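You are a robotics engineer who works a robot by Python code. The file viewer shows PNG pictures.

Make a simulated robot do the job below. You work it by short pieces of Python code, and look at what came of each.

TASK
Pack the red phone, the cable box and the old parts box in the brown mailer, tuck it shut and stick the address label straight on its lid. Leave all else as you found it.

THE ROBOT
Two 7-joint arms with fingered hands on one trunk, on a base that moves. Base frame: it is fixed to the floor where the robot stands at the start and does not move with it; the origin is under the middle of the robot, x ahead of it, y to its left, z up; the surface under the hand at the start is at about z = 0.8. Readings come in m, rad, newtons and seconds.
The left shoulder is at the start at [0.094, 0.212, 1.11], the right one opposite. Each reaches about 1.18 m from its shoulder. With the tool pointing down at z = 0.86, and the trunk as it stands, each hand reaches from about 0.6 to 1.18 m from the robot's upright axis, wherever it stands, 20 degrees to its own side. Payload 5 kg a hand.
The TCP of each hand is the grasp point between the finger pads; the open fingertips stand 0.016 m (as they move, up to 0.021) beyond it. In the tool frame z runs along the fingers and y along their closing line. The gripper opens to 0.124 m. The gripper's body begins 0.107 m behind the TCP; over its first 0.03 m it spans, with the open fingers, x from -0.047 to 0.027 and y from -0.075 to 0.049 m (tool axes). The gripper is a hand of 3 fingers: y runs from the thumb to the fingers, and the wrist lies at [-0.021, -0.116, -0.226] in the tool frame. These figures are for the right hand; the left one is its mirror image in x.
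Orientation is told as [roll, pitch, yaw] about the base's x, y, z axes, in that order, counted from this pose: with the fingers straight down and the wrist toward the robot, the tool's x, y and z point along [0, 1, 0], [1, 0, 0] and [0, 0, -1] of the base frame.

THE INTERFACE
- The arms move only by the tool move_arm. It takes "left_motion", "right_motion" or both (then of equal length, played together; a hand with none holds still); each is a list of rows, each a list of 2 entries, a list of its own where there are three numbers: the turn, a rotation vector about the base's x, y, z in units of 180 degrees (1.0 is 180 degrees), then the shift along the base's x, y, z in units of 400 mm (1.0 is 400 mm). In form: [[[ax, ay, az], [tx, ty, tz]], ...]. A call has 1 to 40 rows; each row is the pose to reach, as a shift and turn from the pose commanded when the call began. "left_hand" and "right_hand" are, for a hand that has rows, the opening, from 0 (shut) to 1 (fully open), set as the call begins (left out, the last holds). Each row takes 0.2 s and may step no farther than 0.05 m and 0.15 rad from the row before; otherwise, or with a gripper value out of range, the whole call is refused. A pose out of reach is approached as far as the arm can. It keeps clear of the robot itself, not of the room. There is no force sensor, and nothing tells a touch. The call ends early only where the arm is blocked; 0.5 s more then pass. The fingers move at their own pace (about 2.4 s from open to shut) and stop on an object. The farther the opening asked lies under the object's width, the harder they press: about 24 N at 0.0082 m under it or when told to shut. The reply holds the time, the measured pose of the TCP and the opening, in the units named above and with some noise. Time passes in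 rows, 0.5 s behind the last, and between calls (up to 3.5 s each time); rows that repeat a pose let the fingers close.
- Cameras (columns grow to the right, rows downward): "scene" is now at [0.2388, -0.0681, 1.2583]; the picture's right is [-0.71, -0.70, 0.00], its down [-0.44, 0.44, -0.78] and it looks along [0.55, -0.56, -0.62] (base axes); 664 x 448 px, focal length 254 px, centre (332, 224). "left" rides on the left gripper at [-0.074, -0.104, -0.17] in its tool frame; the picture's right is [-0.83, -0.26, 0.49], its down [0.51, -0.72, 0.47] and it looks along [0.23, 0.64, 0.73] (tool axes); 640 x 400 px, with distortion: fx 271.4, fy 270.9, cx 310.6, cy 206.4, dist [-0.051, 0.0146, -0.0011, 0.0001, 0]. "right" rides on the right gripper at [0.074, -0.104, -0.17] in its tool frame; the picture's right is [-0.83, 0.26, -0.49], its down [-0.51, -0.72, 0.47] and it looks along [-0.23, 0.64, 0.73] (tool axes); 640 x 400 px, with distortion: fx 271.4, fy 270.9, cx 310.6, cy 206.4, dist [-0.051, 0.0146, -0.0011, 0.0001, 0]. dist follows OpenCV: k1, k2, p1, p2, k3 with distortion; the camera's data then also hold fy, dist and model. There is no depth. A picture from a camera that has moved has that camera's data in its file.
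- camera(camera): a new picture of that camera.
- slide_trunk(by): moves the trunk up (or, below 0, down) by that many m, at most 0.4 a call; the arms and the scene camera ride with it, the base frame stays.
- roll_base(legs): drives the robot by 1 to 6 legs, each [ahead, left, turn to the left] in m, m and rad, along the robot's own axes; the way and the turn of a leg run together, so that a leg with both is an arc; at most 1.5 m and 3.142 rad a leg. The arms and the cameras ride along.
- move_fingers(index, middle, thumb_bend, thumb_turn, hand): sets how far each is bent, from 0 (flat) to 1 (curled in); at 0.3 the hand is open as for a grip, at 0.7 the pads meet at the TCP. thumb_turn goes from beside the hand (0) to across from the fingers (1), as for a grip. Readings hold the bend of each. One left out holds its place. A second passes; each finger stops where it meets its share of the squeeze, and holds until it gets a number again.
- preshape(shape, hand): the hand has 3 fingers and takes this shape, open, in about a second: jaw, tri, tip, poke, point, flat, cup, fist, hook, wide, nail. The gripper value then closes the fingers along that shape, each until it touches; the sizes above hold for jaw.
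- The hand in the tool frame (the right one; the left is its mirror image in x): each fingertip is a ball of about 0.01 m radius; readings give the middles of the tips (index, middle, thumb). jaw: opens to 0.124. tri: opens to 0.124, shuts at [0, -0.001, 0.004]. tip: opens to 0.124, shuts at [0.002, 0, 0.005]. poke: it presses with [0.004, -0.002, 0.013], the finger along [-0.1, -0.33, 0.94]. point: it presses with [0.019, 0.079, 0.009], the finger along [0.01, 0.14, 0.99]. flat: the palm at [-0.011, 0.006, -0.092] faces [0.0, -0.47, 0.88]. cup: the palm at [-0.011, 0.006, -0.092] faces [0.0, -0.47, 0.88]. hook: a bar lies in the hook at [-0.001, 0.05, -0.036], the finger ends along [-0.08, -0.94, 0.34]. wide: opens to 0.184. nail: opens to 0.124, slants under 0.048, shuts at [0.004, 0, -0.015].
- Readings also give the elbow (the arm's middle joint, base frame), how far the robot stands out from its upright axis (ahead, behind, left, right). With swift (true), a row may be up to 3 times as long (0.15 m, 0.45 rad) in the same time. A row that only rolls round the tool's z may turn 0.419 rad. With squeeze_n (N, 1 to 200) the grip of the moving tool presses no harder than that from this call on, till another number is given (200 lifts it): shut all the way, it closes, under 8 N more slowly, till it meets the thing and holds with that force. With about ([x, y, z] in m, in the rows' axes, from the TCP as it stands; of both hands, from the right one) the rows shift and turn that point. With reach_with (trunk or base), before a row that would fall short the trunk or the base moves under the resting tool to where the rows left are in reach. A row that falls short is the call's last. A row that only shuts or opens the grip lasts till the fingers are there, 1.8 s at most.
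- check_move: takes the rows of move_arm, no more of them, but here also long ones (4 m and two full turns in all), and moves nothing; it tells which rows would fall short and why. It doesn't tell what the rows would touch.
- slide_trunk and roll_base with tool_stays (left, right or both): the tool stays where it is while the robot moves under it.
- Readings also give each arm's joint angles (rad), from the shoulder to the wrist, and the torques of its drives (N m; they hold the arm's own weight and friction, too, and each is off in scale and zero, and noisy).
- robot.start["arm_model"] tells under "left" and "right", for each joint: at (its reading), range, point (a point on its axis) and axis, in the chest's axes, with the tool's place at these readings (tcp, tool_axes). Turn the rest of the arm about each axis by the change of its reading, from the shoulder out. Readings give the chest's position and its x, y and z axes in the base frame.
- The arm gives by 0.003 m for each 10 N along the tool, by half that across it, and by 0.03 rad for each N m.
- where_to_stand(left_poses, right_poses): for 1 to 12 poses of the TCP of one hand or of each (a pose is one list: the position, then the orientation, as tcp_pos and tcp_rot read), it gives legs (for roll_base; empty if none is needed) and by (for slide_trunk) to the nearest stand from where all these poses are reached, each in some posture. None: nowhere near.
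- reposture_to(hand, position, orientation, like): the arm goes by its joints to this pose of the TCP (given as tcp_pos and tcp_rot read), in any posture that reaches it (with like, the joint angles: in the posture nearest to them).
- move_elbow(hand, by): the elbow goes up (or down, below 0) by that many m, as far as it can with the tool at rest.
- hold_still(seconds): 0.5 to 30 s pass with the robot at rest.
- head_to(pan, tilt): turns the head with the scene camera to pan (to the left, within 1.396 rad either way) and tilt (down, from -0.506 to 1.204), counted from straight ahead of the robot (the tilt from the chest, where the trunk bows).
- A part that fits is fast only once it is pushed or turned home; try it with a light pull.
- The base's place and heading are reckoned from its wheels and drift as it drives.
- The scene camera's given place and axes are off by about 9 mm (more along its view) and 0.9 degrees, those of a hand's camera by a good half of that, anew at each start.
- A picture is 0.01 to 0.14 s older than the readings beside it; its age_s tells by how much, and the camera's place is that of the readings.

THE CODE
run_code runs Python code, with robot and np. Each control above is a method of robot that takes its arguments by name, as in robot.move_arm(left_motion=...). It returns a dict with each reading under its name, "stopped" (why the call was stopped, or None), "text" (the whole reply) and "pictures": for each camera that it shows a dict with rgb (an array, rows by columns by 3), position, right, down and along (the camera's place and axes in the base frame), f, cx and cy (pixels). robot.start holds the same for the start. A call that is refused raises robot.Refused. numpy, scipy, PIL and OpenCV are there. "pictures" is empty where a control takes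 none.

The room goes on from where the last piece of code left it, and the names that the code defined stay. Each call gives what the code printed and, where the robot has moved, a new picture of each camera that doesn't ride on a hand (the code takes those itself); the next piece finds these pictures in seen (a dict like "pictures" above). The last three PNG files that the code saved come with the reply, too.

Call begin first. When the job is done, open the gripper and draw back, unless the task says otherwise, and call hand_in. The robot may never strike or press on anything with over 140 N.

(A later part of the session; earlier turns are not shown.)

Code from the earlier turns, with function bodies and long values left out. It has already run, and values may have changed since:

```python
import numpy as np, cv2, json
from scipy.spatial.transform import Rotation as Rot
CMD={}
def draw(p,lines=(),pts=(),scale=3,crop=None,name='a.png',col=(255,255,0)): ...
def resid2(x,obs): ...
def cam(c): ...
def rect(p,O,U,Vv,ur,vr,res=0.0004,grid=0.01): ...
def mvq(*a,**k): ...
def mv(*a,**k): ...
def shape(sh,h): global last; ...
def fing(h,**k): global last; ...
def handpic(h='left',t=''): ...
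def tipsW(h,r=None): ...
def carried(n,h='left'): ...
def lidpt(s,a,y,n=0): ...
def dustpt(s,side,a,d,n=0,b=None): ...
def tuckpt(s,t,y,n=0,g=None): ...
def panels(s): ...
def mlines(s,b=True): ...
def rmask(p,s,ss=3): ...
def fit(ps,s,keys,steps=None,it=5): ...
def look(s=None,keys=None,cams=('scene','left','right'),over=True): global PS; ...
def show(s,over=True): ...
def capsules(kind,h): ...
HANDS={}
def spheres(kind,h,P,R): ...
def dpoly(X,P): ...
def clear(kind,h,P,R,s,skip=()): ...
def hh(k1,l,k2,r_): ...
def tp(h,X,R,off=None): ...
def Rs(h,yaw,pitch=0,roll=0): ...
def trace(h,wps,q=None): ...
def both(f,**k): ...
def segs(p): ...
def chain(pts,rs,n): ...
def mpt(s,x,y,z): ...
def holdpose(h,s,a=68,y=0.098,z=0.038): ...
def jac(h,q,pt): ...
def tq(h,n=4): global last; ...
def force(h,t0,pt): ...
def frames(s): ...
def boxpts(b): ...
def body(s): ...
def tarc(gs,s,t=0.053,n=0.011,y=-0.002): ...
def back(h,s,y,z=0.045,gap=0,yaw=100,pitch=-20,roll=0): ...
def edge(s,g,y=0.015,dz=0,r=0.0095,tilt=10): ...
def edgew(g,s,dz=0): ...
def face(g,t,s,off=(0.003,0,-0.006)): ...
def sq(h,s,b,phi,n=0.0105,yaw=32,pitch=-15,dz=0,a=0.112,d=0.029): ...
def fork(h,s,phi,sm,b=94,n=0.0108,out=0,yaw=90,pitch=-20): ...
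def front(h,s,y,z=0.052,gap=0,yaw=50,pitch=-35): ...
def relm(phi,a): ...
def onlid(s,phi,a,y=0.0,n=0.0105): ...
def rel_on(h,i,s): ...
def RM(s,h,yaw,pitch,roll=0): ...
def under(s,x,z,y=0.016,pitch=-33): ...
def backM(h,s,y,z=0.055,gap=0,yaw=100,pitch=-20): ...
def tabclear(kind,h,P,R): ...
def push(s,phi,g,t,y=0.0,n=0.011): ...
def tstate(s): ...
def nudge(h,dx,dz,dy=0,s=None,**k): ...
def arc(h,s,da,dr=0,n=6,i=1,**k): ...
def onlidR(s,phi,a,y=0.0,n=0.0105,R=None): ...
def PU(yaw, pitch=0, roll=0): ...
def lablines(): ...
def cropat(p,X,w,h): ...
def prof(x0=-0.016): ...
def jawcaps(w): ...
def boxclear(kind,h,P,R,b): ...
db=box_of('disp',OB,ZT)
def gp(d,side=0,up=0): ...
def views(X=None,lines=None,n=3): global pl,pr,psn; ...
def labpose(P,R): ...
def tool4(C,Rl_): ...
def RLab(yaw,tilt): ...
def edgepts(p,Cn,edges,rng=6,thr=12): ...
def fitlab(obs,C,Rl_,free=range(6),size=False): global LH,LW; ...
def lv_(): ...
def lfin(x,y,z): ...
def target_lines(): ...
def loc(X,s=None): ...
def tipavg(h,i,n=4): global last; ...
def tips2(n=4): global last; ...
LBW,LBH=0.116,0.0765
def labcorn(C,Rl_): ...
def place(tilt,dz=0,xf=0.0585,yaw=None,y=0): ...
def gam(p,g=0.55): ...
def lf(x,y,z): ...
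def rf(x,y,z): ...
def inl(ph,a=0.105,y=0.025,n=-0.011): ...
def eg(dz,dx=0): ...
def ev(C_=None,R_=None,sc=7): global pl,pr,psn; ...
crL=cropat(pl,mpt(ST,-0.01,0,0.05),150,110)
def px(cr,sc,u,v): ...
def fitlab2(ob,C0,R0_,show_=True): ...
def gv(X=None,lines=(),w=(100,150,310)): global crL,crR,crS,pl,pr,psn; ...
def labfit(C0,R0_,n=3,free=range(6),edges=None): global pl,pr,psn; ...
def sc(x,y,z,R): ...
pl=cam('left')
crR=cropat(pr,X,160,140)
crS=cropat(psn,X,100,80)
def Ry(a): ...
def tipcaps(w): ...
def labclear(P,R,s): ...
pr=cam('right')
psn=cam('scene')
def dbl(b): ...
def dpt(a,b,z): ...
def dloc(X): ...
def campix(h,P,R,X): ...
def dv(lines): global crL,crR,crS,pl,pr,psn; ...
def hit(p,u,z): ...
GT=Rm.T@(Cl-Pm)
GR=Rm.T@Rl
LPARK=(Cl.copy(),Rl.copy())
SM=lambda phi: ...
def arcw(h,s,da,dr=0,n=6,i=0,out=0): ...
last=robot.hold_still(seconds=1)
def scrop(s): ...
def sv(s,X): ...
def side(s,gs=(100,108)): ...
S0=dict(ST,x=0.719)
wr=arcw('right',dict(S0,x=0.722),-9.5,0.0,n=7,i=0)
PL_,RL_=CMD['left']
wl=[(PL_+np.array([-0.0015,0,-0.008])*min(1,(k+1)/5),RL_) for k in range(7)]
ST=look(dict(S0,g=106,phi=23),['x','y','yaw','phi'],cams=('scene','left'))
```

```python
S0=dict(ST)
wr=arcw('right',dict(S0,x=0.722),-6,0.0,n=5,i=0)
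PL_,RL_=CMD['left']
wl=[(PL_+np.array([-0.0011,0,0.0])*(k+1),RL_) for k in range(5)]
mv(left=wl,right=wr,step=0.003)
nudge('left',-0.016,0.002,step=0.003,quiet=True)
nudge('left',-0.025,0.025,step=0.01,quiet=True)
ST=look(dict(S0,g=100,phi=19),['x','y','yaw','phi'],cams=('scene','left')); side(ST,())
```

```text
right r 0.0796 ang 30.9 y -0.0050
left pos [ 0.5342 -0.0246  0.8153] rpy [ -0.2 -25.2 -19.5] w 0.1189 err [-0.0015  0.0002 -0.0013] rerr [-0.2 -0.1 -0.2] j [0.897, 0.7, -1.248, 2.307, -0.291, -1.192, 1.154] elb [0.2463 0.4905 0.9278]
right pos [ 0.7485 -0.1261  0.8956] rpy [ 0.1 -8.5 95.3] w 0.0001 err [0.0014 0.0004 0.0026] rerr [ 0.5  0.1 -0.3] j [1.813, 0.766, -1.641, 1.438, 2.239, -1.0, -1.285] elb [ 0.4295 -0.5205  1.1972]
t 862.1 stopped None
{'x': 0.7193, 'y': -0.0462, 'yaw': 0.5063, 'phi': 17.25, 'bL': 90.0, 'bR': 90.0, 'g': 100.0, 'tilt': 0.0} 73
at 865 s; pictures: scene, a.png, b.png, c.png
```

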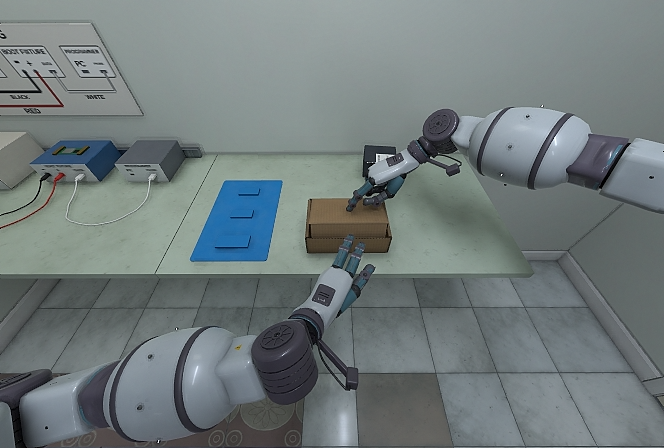

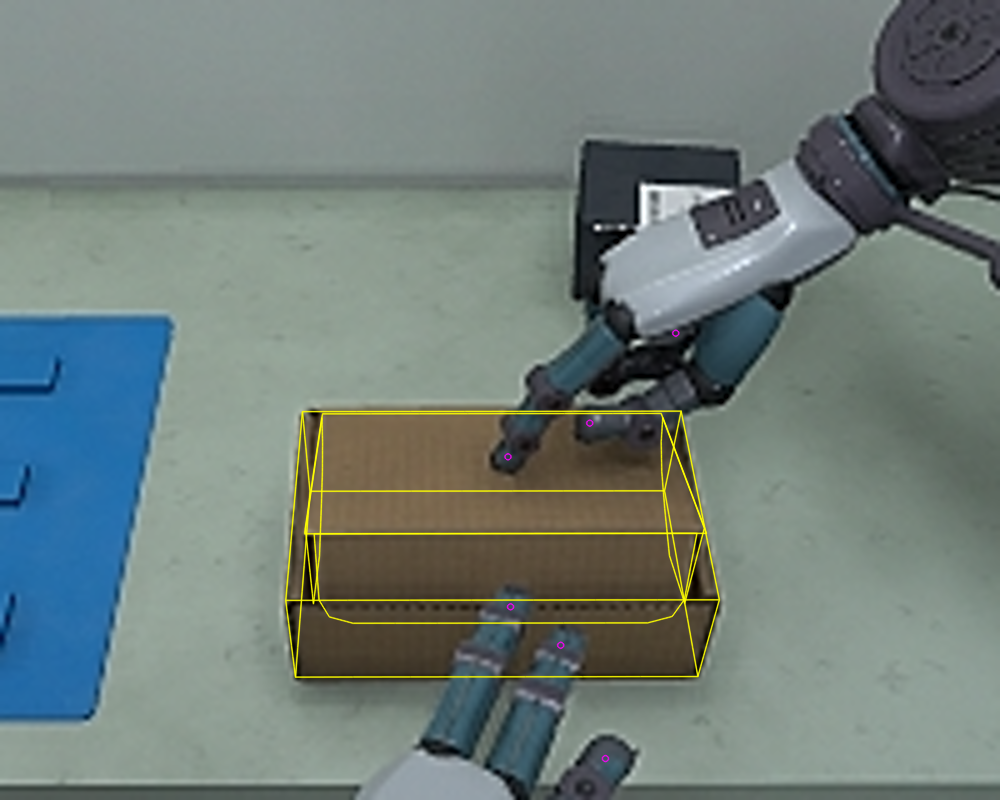

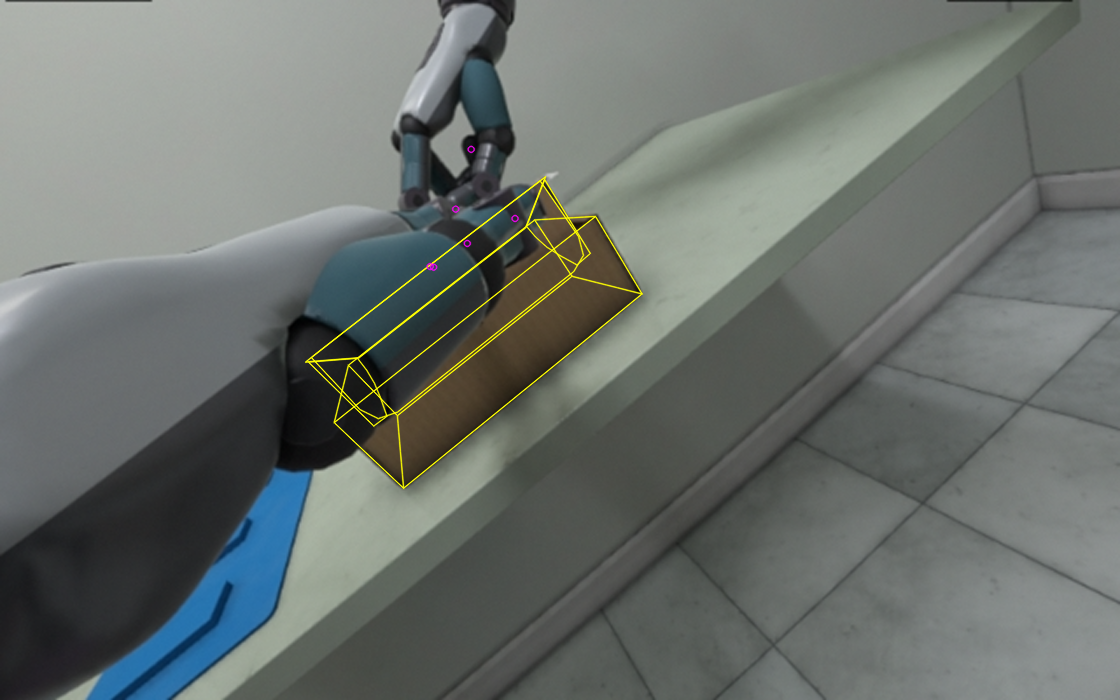

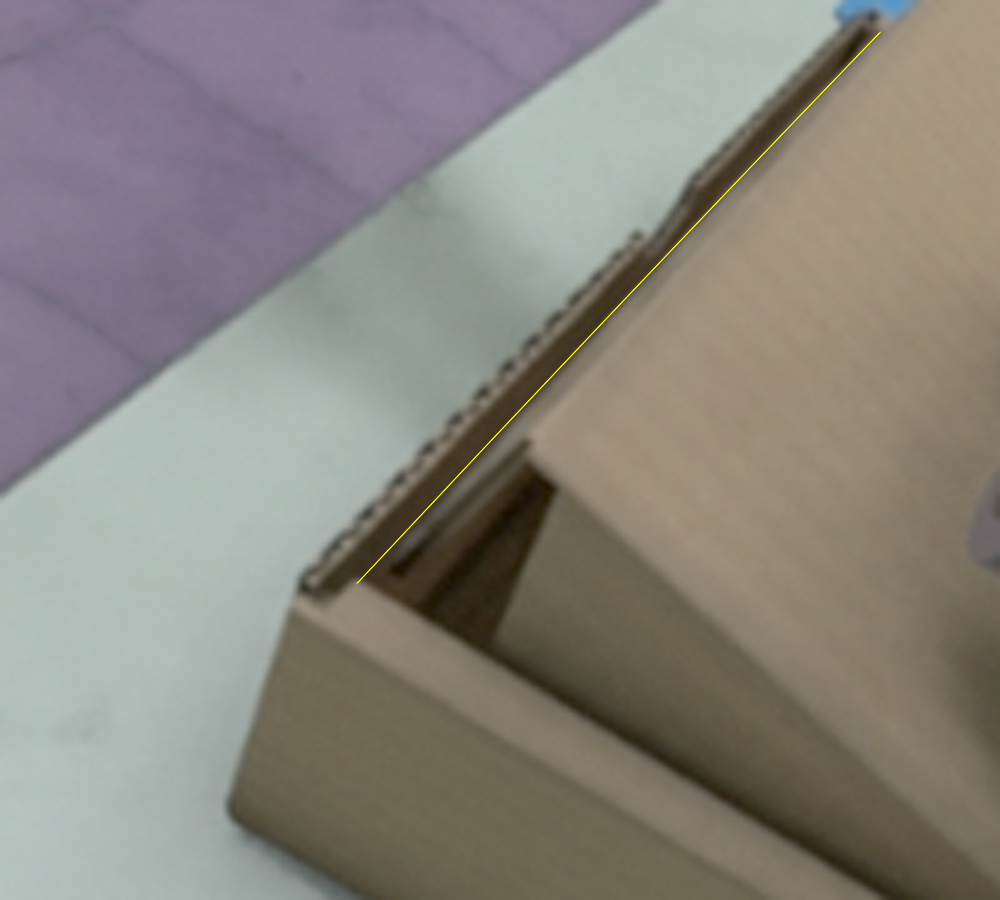

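```python
S0=dict(ST)
mv(right=arcw('right',dict(S0,x=0.722),-13,0.0,n=8,i=0),step=0.003)
s=look(dict(S0,phi=5,g=92),['phi'],cams=('scene','left'),over=False)
RR=RM(S0,'right',95,-5)
P_,R_=CMD['right']
mv(right=[(P_+np.array([0,0,0.03]),R_),onlidR(S0,17,0.125,n=0.025)],step=0.006,quiet=True)
s=look(dict(S0,phi=12,g=92),['phi'],cams=('scene','left'),over=False)
t0=tq('right',3)
mv(right=[onlidR(S0,ph,0.125) for ph in np.arange(18,4,-2.0)],step=0.005,quiet=True)
for ph in (3,1,0,-1,-2,-3,-4):
    mv(right=onlidR(S0,ph,0.125),step=0.003,quiet=True)
    F=force('right',t0,tipsW('right')[0]); print(ph,loc(tipsW('right')[0]),last['right_fingertips'][0])
    if F[2]<-8: break
ST=look(dict(S0,phi=0,g=90),['x','y','yaw','phi'],over=False)
```

```text
right r 0.0805 ang 23.9 y -0.0050
right pos [ 0.7419 -0.127   0.8756] rpy [ 0.2 -8.5 95.6] w 0.1189 err [ 0.0002 -0.0005 -0.    ] rerr [0.5 0.3 0.1] j [1.799, 0.768, -1.656, 1.443, 2.239, -0.979, -1.302] elb [ 0.4279 -0.521   1.1939]
t 867.1 stopped None
{'x': 0.7193, 'y': -0.0462, 'yaw': 0.5063, 'phi': 5.5, 'bL': 90.0, 'bR': 90.0, 'g': 92.0, 'tilt': 0.0} 136
{'x': 0.7193, 'y': -0.0462, 'yaw': 0.5063, 'phi': 5.0, 'bL': 90.0, 'bR': 90.0, 'g': 92.0, 'tilt': 0.0} 80
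dtau [-1.3  0.7 -1.5  0.6 -0.3 -0.  -0. ] F [-1.8 -1.5 -0.2]
3 [-0.051  -0.0003  0.0893] [0.0182, 0.0772, -0.0008]
dtau [-1.5  0.9 -1.7  1.1 -0.2 -0.1  0. ] F [-2.3 -1.4 -1.8]
1 [-0.0498 -0.0006  0.0855] [0.0183, 0.0772, 0.0]
dtau [-1.7  1.3 -1.6  0.6 -0.3 -0.1 -0. ] F [-2.  -1.8 -1.9]
0 [-0.0501 -0.0009  0.0842] [0.0188, 0.0773, 0.0001]
dtau [-1.5  0.9 -1.9  1.1 -0.2 -0.2 -0.1] F [-0.9 -0.1 -3.2]
-1 [-0.051 -0.     0.08 ] [0.0187, 0.078, 0.0008]
dtau [-1.6  0.7 -1.8  0.9 -0.2 -0.2 -0.1] F [-2.4 -1.3 -1.5]
-2 [-0.0515 -0.0004  0.0783] [0.0178, 0.0782, -0.0001]
dtau [-2.2  1.  -2.4  0.9 -0.4 -0.2 -0.1] F [-2.6 -1.4 -2.4]
-3 [-0.0516 -0.0006  0.0773] [0.0184, 0.0771, 0.0]
dtau [-3.2  0.9 -3.7  0.7 -0.6 -0.2 -0.1] F [-0.5 -0.4 -6.8]
-4 [-0.0527  0.0012  0.0772] [0.0182, 0.0782, -0.0001]
{'x': 0.7193, 'y': -0.0462, 'yaw': 0.8813, 'phi': 0.0, 'bL': 90.0, 'bR': 90.0, 'g': 90.0, 'tilt': 0.0} 551
at 893 s; pictures: scene, a.png, b.png, c.png
```

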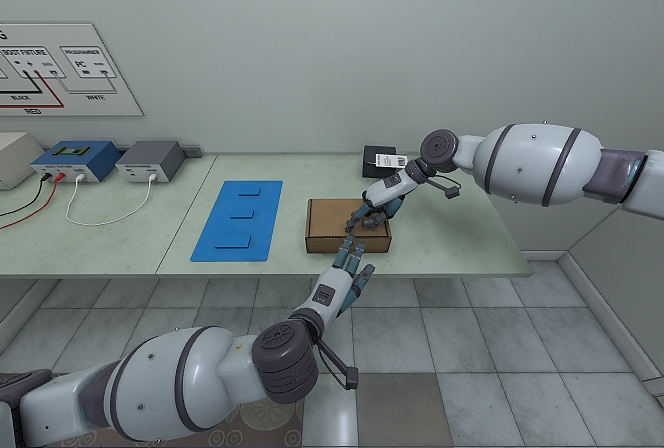

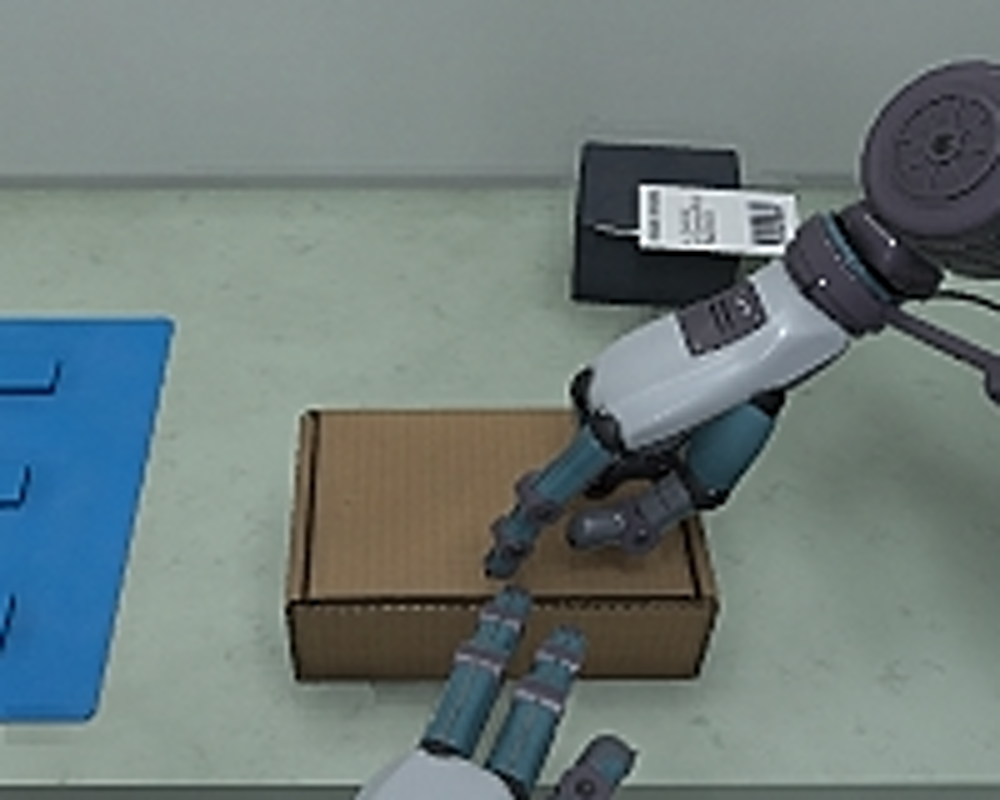

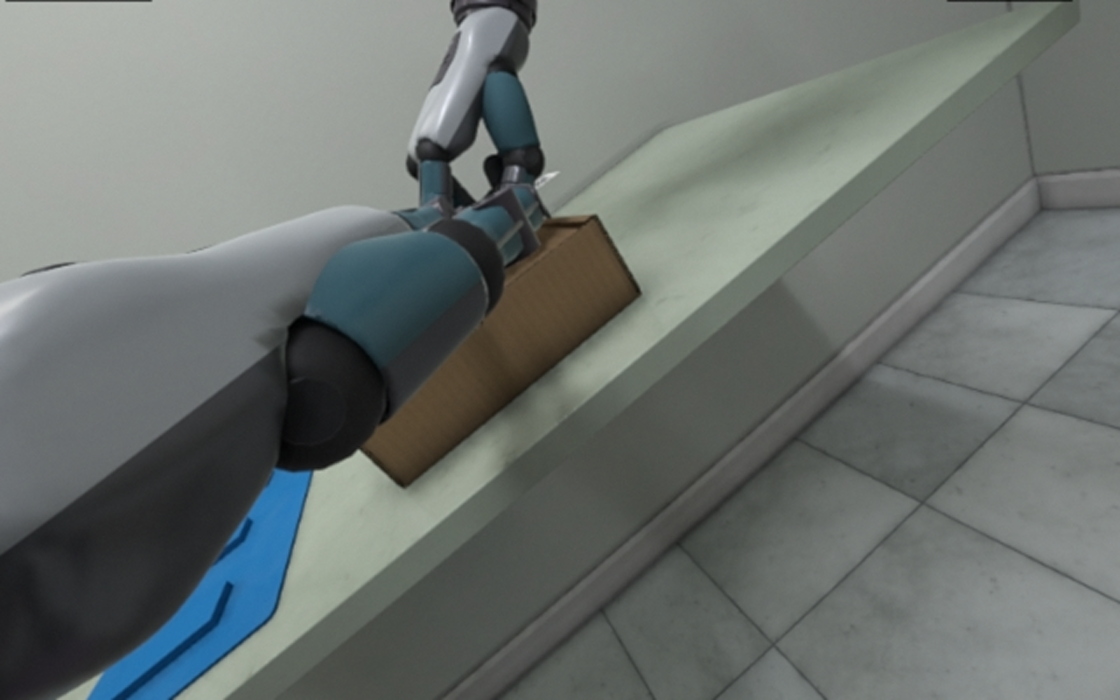

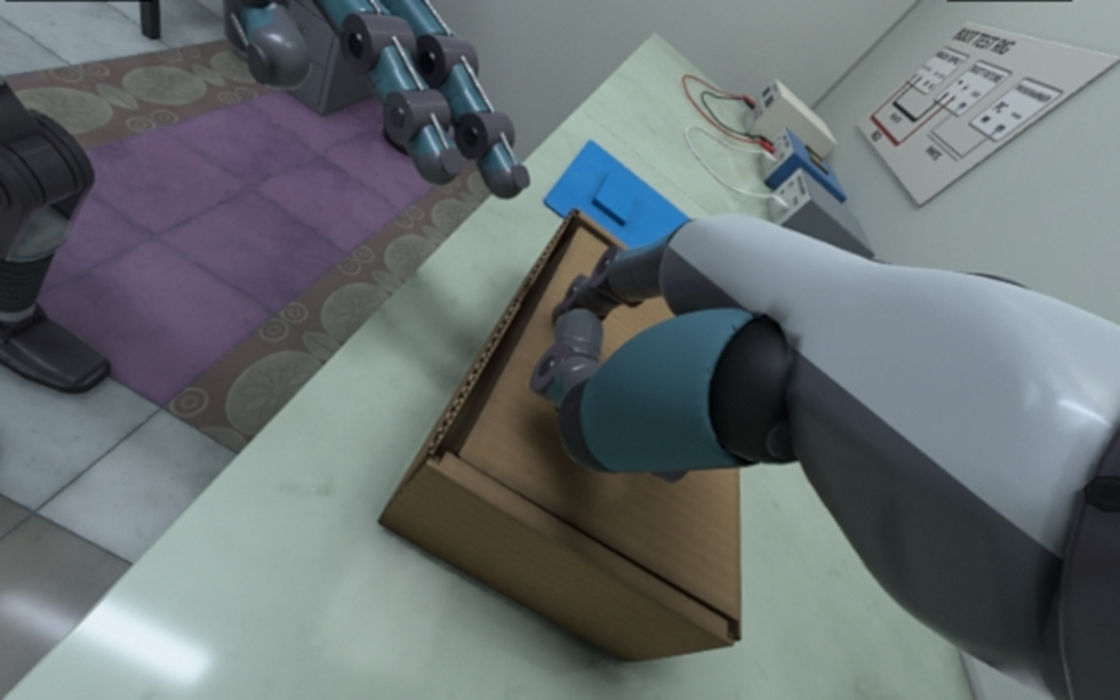

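```python
last=robot.hold_still(seconds=2)
p1=cam('right')
mv(right=onlidR(S0,0,0.125,n=0.02),step=0.003,quiet=True)
last=robot.hold_still(seconds=3)
mv(right=tp('right',mpt(S0,-0.05,-0.13,0.13),RR),step=0.03,quiet=True)
wl=[(CMD['left'][0]+np.array([-0.0,0.10,0.05]),RM(S0,'left',35,-25)),(np.array([0.58,0.22,0.93]),Rs('left',60,-20))]
trace('left',wl)
mv(left=wl,step=0.035)
ST=look(dict(S0,phi=0,g=90),['x','y','yaw','phi'],over=False)
```

```text
left [ 1.05  1.13 -1.24  2.49  0.01 -0.78  1.09] marg 0.02 0.0069 0.024
left [ 0.88  1.28 -0.69  2.14  1.7  -0.61 -0.58] marg 0.37 0.0 0.0
left pos [0.5789 0.2213 0.9284] rpy [ -0.2 -20.3 -60. ] w 0.1189 err [-0.0011  0.0013 -0.0016] rerr [-0.3 -0.  -0. ] j [1.637, 1.375, -1.559, 2.14, 1.908, -0.398, -0.693] elb [0.18   0.6733 1.2215]
t 903.9 stopped None
{'x': 0.7178, 'y': -0.0465, 'yaw': 0.5063, 'phi': 0.0, 'bL': 90.0, 'bR': 90.0, 'g': 90.0, 'tilt': 0.0} 539
at 904 s; pictures: scene, a.png, b.png, c.png
```

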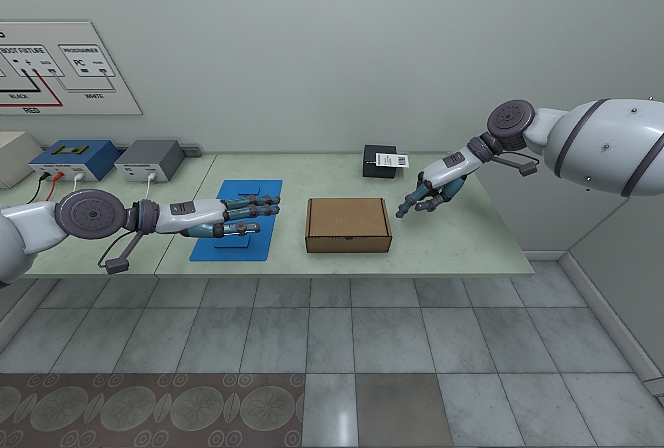

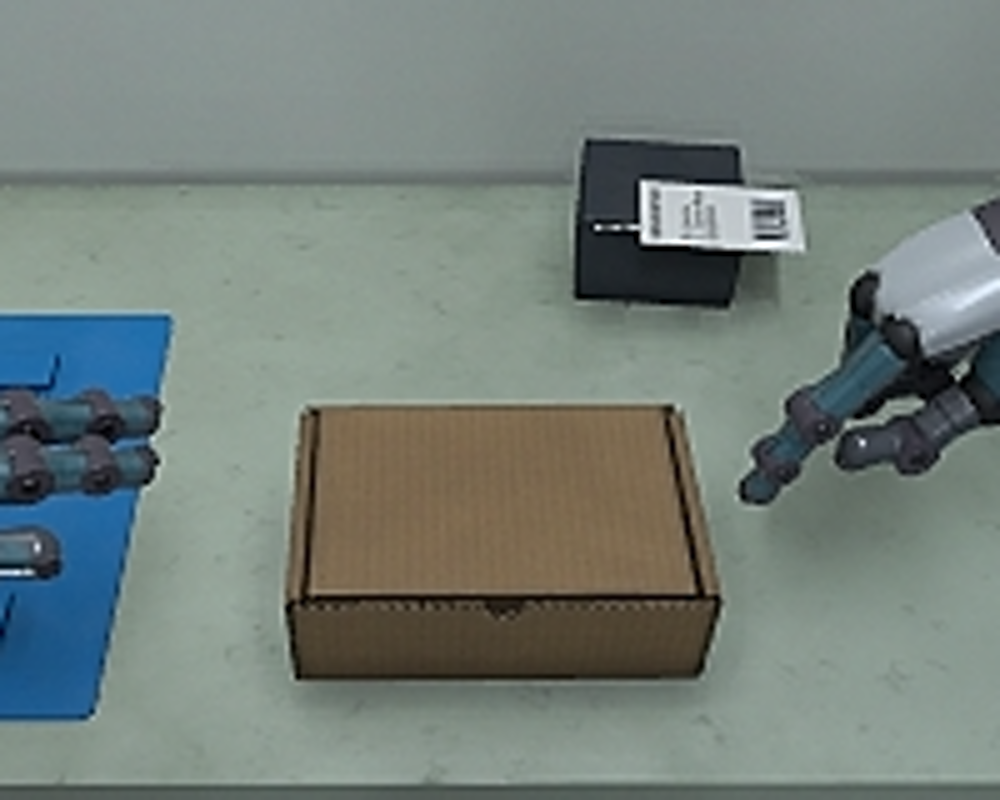

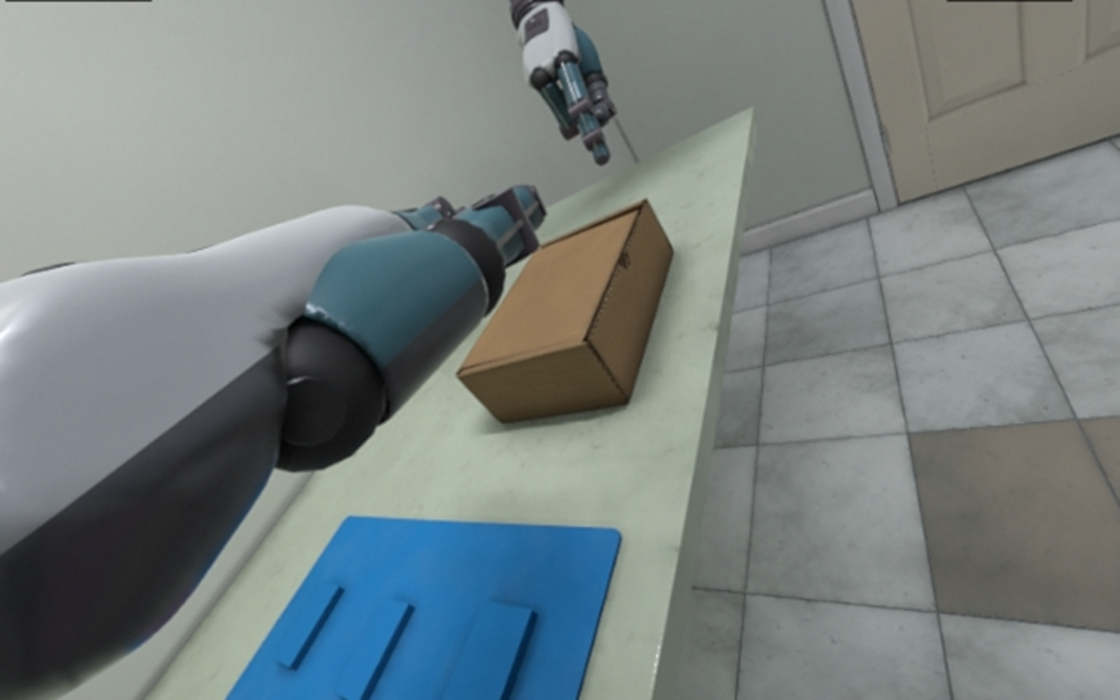

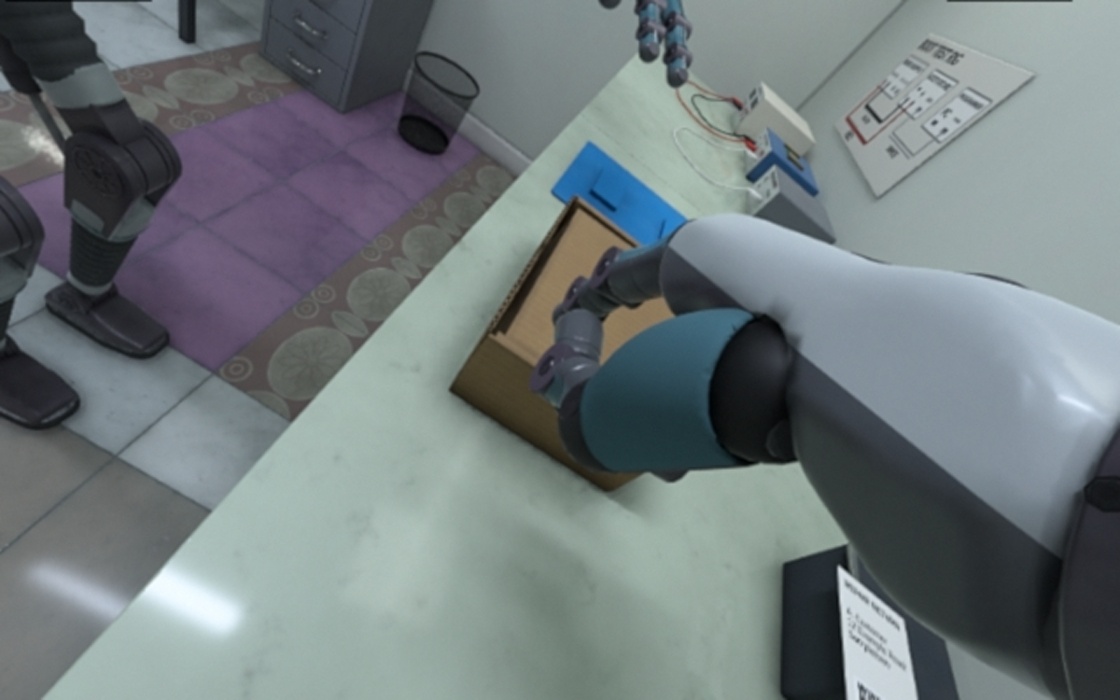

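```python
Cp,Rp=LPARK; Rp=RLab(84.0,0)
RG=PU(-6.0,5)
def gp2(d,side=0,up=0,R=None):
    R=RG if R is None else R
    return (Cp+Rp[:,1]*(LBH/2-d)+Rp[:,0]*side+np.array([0,0,up])-R@np.array([-0.004,0,0.0045]),R)
lb2=[Cp[0],Cp[1],np.radians(84),LBW,LBH,0.874,0.875]
bar=list(dpt(-0.059,0,0)[:2])+[db[2],0.010,0.106,0.869,0.873]
HANDS['jaw1']=jawcaps(0.021)
S_=dict(ST,phi=0)
for w in [gp2(-0.04,-0.04,0.07),gp2(-0.03,-0.01,0.0),gp2(0.0,0,0),gp2(0.008,0,0)]:
    print(w[0].round(3),clear('jaw1','right',*w,S_),boxclear('jaw1','right',*w,db),boxclear('jaw0','right',*w,bar),boxclear('jaw1','right',*w,lb2),tabclear('jaw1','right',*w))
wr=[(np.array([0.74,-0.30,1.0]),Rs('right',110,5)),(np.array([0.78,-0.30,1.0]),Rs('right',145,25)),(np.array([0.86,-0.27,0.97]),PU(-6,20)),gp2(-0.04,-0.03,0.06),gp2(-0.03,-0.01,0.0),gp2(0.008)]
trace('right',wr)
# laying pose
GTn=RG.T@(Cp-gp2(0.008)[0]); GRn=RG.T@Rp
def lay(tilt,dz=0,x=0.002,yf=-0.0385,yaw=None,GT_=None,GR_=None):
    Rl_=Rot.from_euler('ZX',[ST['yaw'] if yaw is None else yaw,tilt],degrees=True).as_matrix(); F_=mpt(ST,x,yf,0.072+dz); C_=F_+Rl_[:,1]*LBH/2
    R=Rl_@(GR if GR_ is None else GR_).T; return (C_-R@(GT if GT_ is None else GT_),R)
for tl in (25,30,35,40):
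    w=lay(tl,GT_=GTn,GR_=GRn); print(tl,w[0].round(3),clear('jaw0','right',*w,S_)); trace('right',[w],np.array([1.72,0.54,-1.52,1.75,1.1,-1.59,-0.35]))
```

```text
[ 0.91  -0.249  0.945] {} (77, 'mid2') (77, 'mid2') (54, 'idx2') (83, 'idx0')
[ 0.923 -0.22   0.875] {'lid': (21, 'palm'), 'R': (23, 'palm'), 'wR': (9, 'palm'), 'wB': (9, 'palm'), 'table': (13, 'idx0')} (50, 'mid2') (38, 'mid2') (26, 'th2') (13, 'idx0')
[ 0.954 -0.213  0.875] {'wR': (25, 'palm'), 'wB': (25, 'palm'), 'table': (13, 'idx0')} (20, 'mid2') (8, 'mid2') (10, 'idx2') (13, 'idx0')
[ 0.962 -0.214  0.875] {'table': (13, 'idx0')} (12, 'mid2') (1, 'mid2') (10, 'idx2') (13, 'idx0')
right [ 2.04  0.91 -1.69  1.42  2.16 -1.41 -1.48] marg 0.6 0.0 0.0
right [ 2.12  0.79 -1.78  1.45  1.87 -1.52 -1.89] marg 0.49 0.0 0.0
right [ 2.04  0.86 -1.85  1.79  0.98 -1.07 -1.89] marg 0.71 0.0 0.0
right [ 1.9   0.76 -1.84  1.7   0.55 -0.99 -1.65] marg 0.73 0.0 0.0
right [ 1.82  0.69 -1.84  1.6   0.47 -0.95 -1.59] marg 0.72 0.0 0.0
right [ 1.82  0.63 -1.84  1.47  0.52 -0.9  -1.64] marg 0.73 0.0 0.0
25 [ 0.716 -0.019  0.903] {'lid': (-1, 'idx0'), 'L': (10, 'idx0'), 'wL': (16, 'idx0')}
right [ 1.79  0.2  -1.57  1.35  1.21 -1.85 -0.43] marg 0.16 0.0 0.0
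30 [ 0.716 -0.022  0.909] {'lid': (10, 'idx0'), 'L': (19, 'mid0')}
right [ 1.79  0.25 -1.53  1.4   1.23 -1.81 -0.43] marg 0.2 0.0 0.0
35 [ 0.716 -0.025  0.914] {'lid': (17, 'idx1')}
right [ 1.78  0.29 -1.5   1.44  1.26 -1.76 -0.44] marg 0.25 0.0 0.0
40 [ 0.716 -0.029  0.919] {'lid': (24, 'idx1')}
right [ 1.77  0.34 -1.46  1.48  1.29 -1.71 -0.45] marg 0.3 0.0 0.0
at 904 s; pictures: none, as the robot has not moved
```

```python
shape('point','left'); shape('jaw','right')
Lw=(np.array([0.955,0.02,0.865]),Rs('left',68,-32))
print(campix('left',*Lw,gp2(0)[0]),clear('point','left',*Lw,S_),tabclear('point','left',*Lw),boxclear('point','left',*Lw,db))
wl=[(np.array([0.70,0.24,0.98]),Rs('left',65,-20)),(np.array([0.86,0.18,0.97]),Rs('left',66,-25)),(np.array([0.95,0.08,0.93]),Rs('left',68,-30)),Lw]
wr=[(np.array([0.74,-0.30,1.0]),Rs('right',110,5)),(np.array([0.78,-0.30,1.0]),Rs('right',145,25)),(np.array([0.86,-0.28,0.98]),PU(-6,20)),gp2(-0.03,-0.045,0.06)]
trace('left',wl)
for a,b in zip(wl,wr): print(clear('point','left',*a,S_),clear('jaw1','right',*b,S_),hh('point',a,'jaw1',b))
mv(left=wl,right=wr,rh=0.17,step=0.03,rstep=0.1)
def gv2(X,lines=(),pts=()):
    global pl,pr,psn,crL,crR,crS
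    pl=cam('left'); pr=cam('right'); psn=cam('scene')
    crR=cropat(pr,X,300,260); crL=cropat(pl,X,170,130); crS=cropat(psn,X,100,80)
    draw(gam(psn,0.7),lines,pts,scale=10,crop=crS,name='a.png'); draw(gam(pl,0.7),lines,pts,scale=6,crop=crL,name='b.png'); draw(gam(pr,0.7),lines,pts,scale=3.5,crop=crR,name='c.png')
gv2(gp2(0)[0],[labcorn(Cp,Rp),dbl(db)],tipsW('right')); print(last['right_fingertips'])
```

```text
(array([361., 144.]), array([0.82 , 0.158, 0.954]), np.float64(0.402)) {} (84, 'th1') (72, 'idx2')
left [ 1.69  1.19 -1.42  1.82  2.16 -0.67 -0.92] marg 0.7 0.0 0.0
left [ 1.67  0.84 -1.33  1.35  2.27 -0.77 -1.11] marg 0.59 0.0 0.0
left [ 1.63  0.52 -1.25  0.94  2.34 -0.84 -1.31] marg 0.52 0.0 0.0
left [ 1.55  0.39 -1.21  0.82  2.36 -0.8  -1.43] marg 0.5 0.0 0.0
{} {} (386, 'idx2', 'mid0')
{} {} (355, 'idx2', 'palm')
{} {} (272, 'idx2', 'mid2')
{} {} (175, 'idx2', 'mid2')
left pos [0.9549 0.0195 0.8652] rpy [  0.1 -31.9 -67.7] w 0.0 err [-0.0001 -0.0005  0.0002] rerr [ 0.1 -0.   0.4] j [1.529, 0.379, -1.168, 0.81, 2.313, -0.812, -1.422] elb [0.475  0.3565 1.0747]
right pos [ 0.9183 -0.2562  0.9345] rpy [  1.6  84.9 175.8] w 0.0214 err [-0.0007 -0.0017 -0.0004] rerr [-0.1  0.1  0.2] j [1.915, 0.768, -1.88, 1.663, 0.559, -0.939, -1.649] elb [ 0.434  -0.5214  1.2251]
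t 912.3 stopped None
[[0.0074, 0.0196, 0.0055], [-0.0159, 0.0195, 0.0052], [0.0004, -0.0217, 0.0037]]
at 912 s; pictures: scene, a.png, b.png, c.png
```

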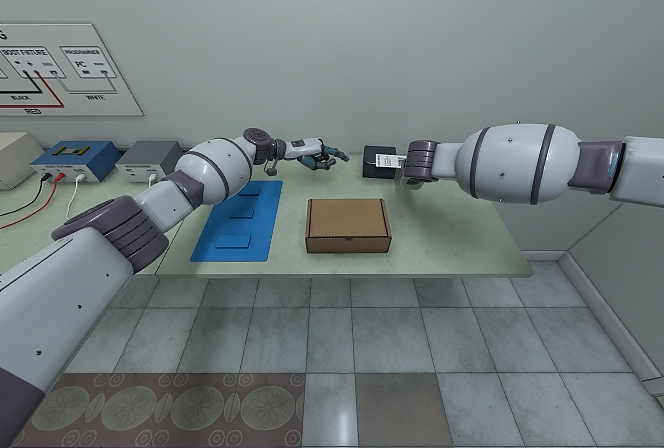

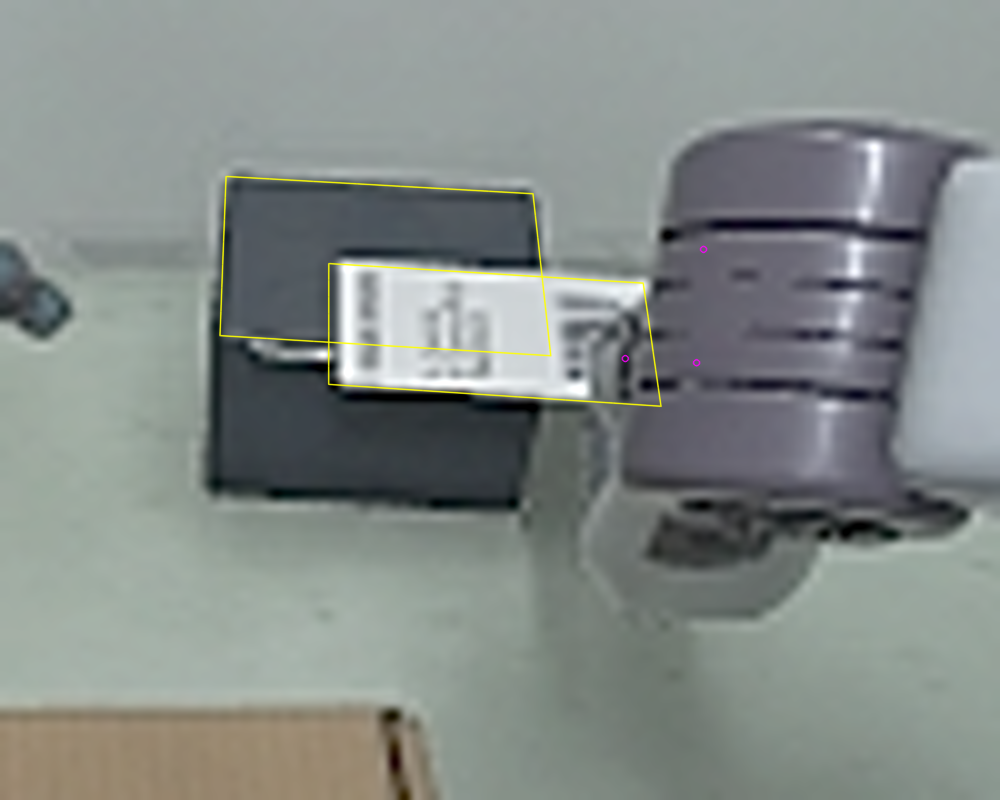

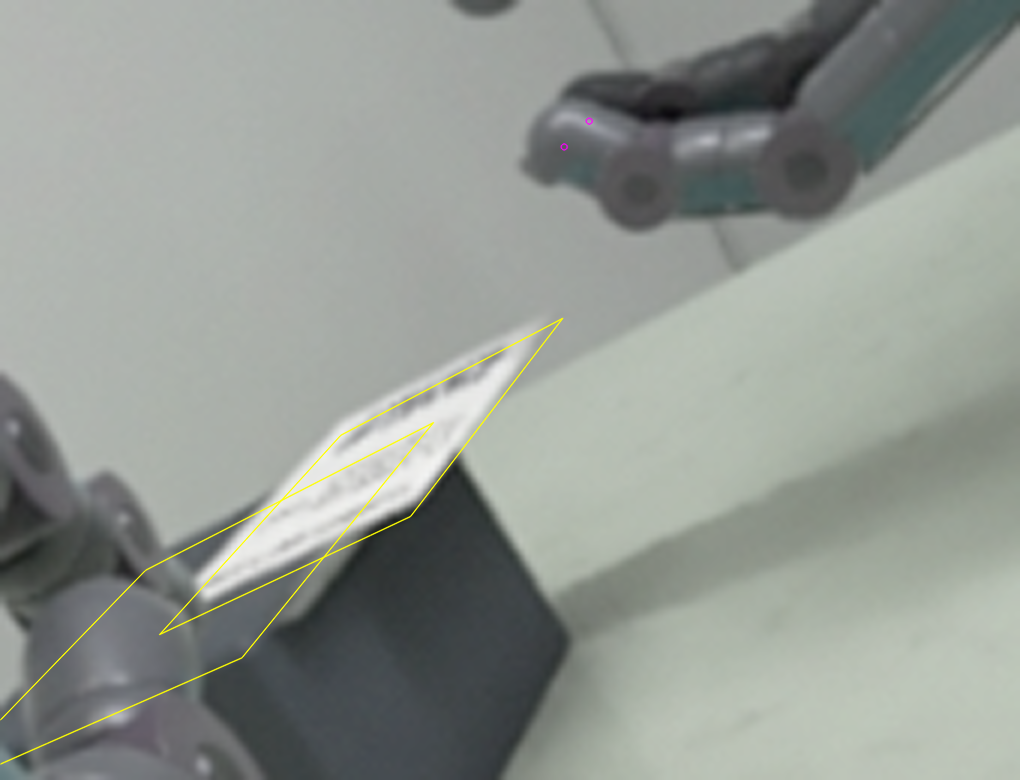

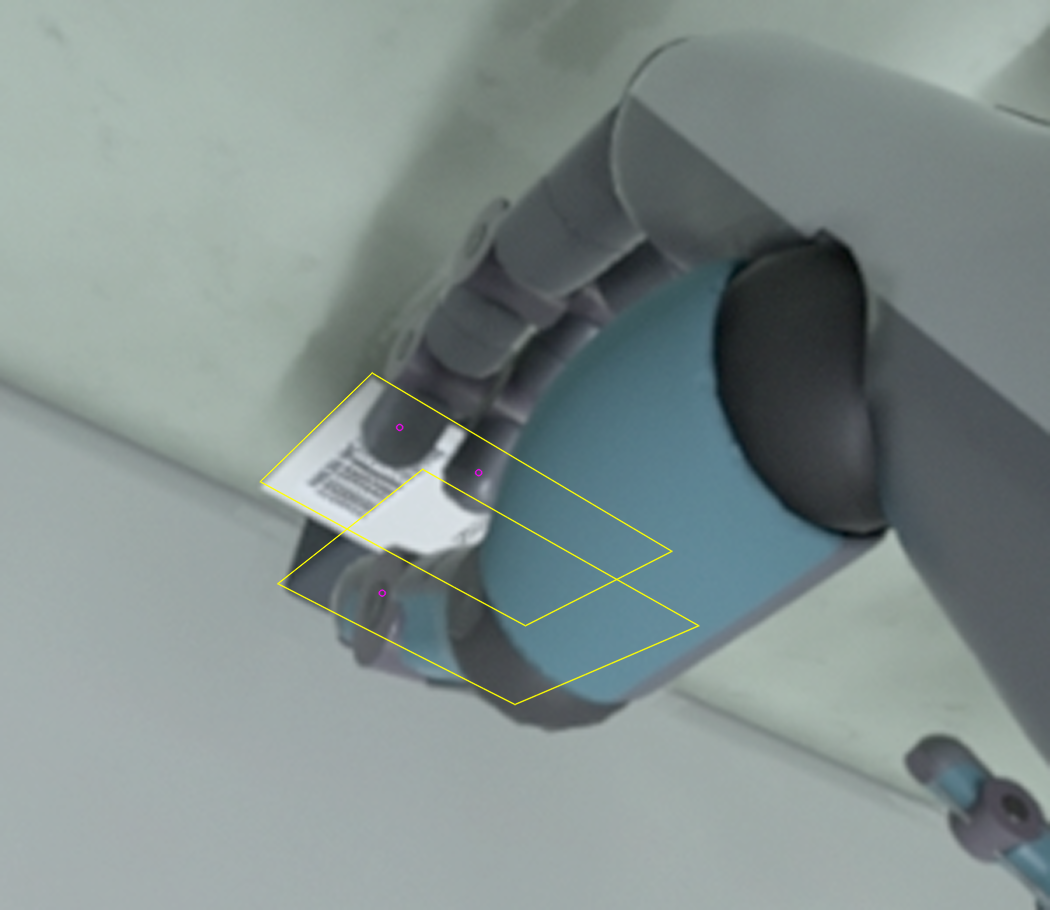

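```python
Cp2,Rp2=labfit(Cp+np.array([0,0,0.0015]),Rp,n=2,free=[0,1,2,5],edges=dict(left=[(0,(0.05,0.8)),(1,(0.2,0.95)),(2,(0.05,0.95)),(3,(0.05,0.95))],right=[(3,(0.1,0.9)),(0,(0.05,0.3))],scene=[(0,(0.3,0.9)),(1,(0.1,0.9)),(2,(0.05,0.6))]))
print(dloc(Cp2))
Cp,Rp=Cp2,Rp2
ws=[gp2(-0.022,-0.04,0.03),gp2(-0.022,-0.04,0),gp2(-0.008,-0.025,0),gp2(-0.002,-0.005,0),gp2(0.003,0,0)]
for w in ws: print(clear('jaw1','right',*w,S_))
mv(right=ws[:2],step=0.01,quiet=True); mv(right=ws[2:],step=0.005)
gv2(gp2(0)[0],[labcorn(Cp,Rp)],tipsW('right')); print([((t-Cp)@Rp).round(4) for t in tipsW('right')])
```

```text
d mm [-0.   1.9  1.5] deg [0.   0.   0.96] rms 0.42 92
d mm [-0.  0. -0.] deg [0.   0.   0.06] rms 0.42 92
[ 0.2753 -0.1692  0.0775] [85.  0.  0.] [[0.3078, -0.2306, 0.0775], [0.3189, -0.1151, 0.0775], [0.2428, -0.1078, 0.0775], [0.2317, -0.2233, 0.0775]]
[-0.0456 -0.0378  0.8775]
{}
{'table': (16, 'idx0')}
{'table': (16, 'idx0')}
{'table': (16, 'idx0')}
{'table': (16, 'idx0')}
right pos [ 0.9554 -0.2143  0.8775] rpy [  1.9  84.9 176. ] w 0.0214 err [ 0.0008 -0.0006 -0.0004] rerr [-0.2  0.1  0. ] j [1.84, 0.63, -1.876, 1.489, 0.522, -0.894, -1.613] elb [ 0.4696 -0.4665  1.1901]
t 917.4 stopped None
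[array([-0.012 ,  0.0353, -0.02  ]), array([ 0.0113,  0.0352, -0.02  ]), array([-0.0049,  0.0333,  0.0212])]
at 917 s; pictures: scene, a.png, b.png, c.png
```

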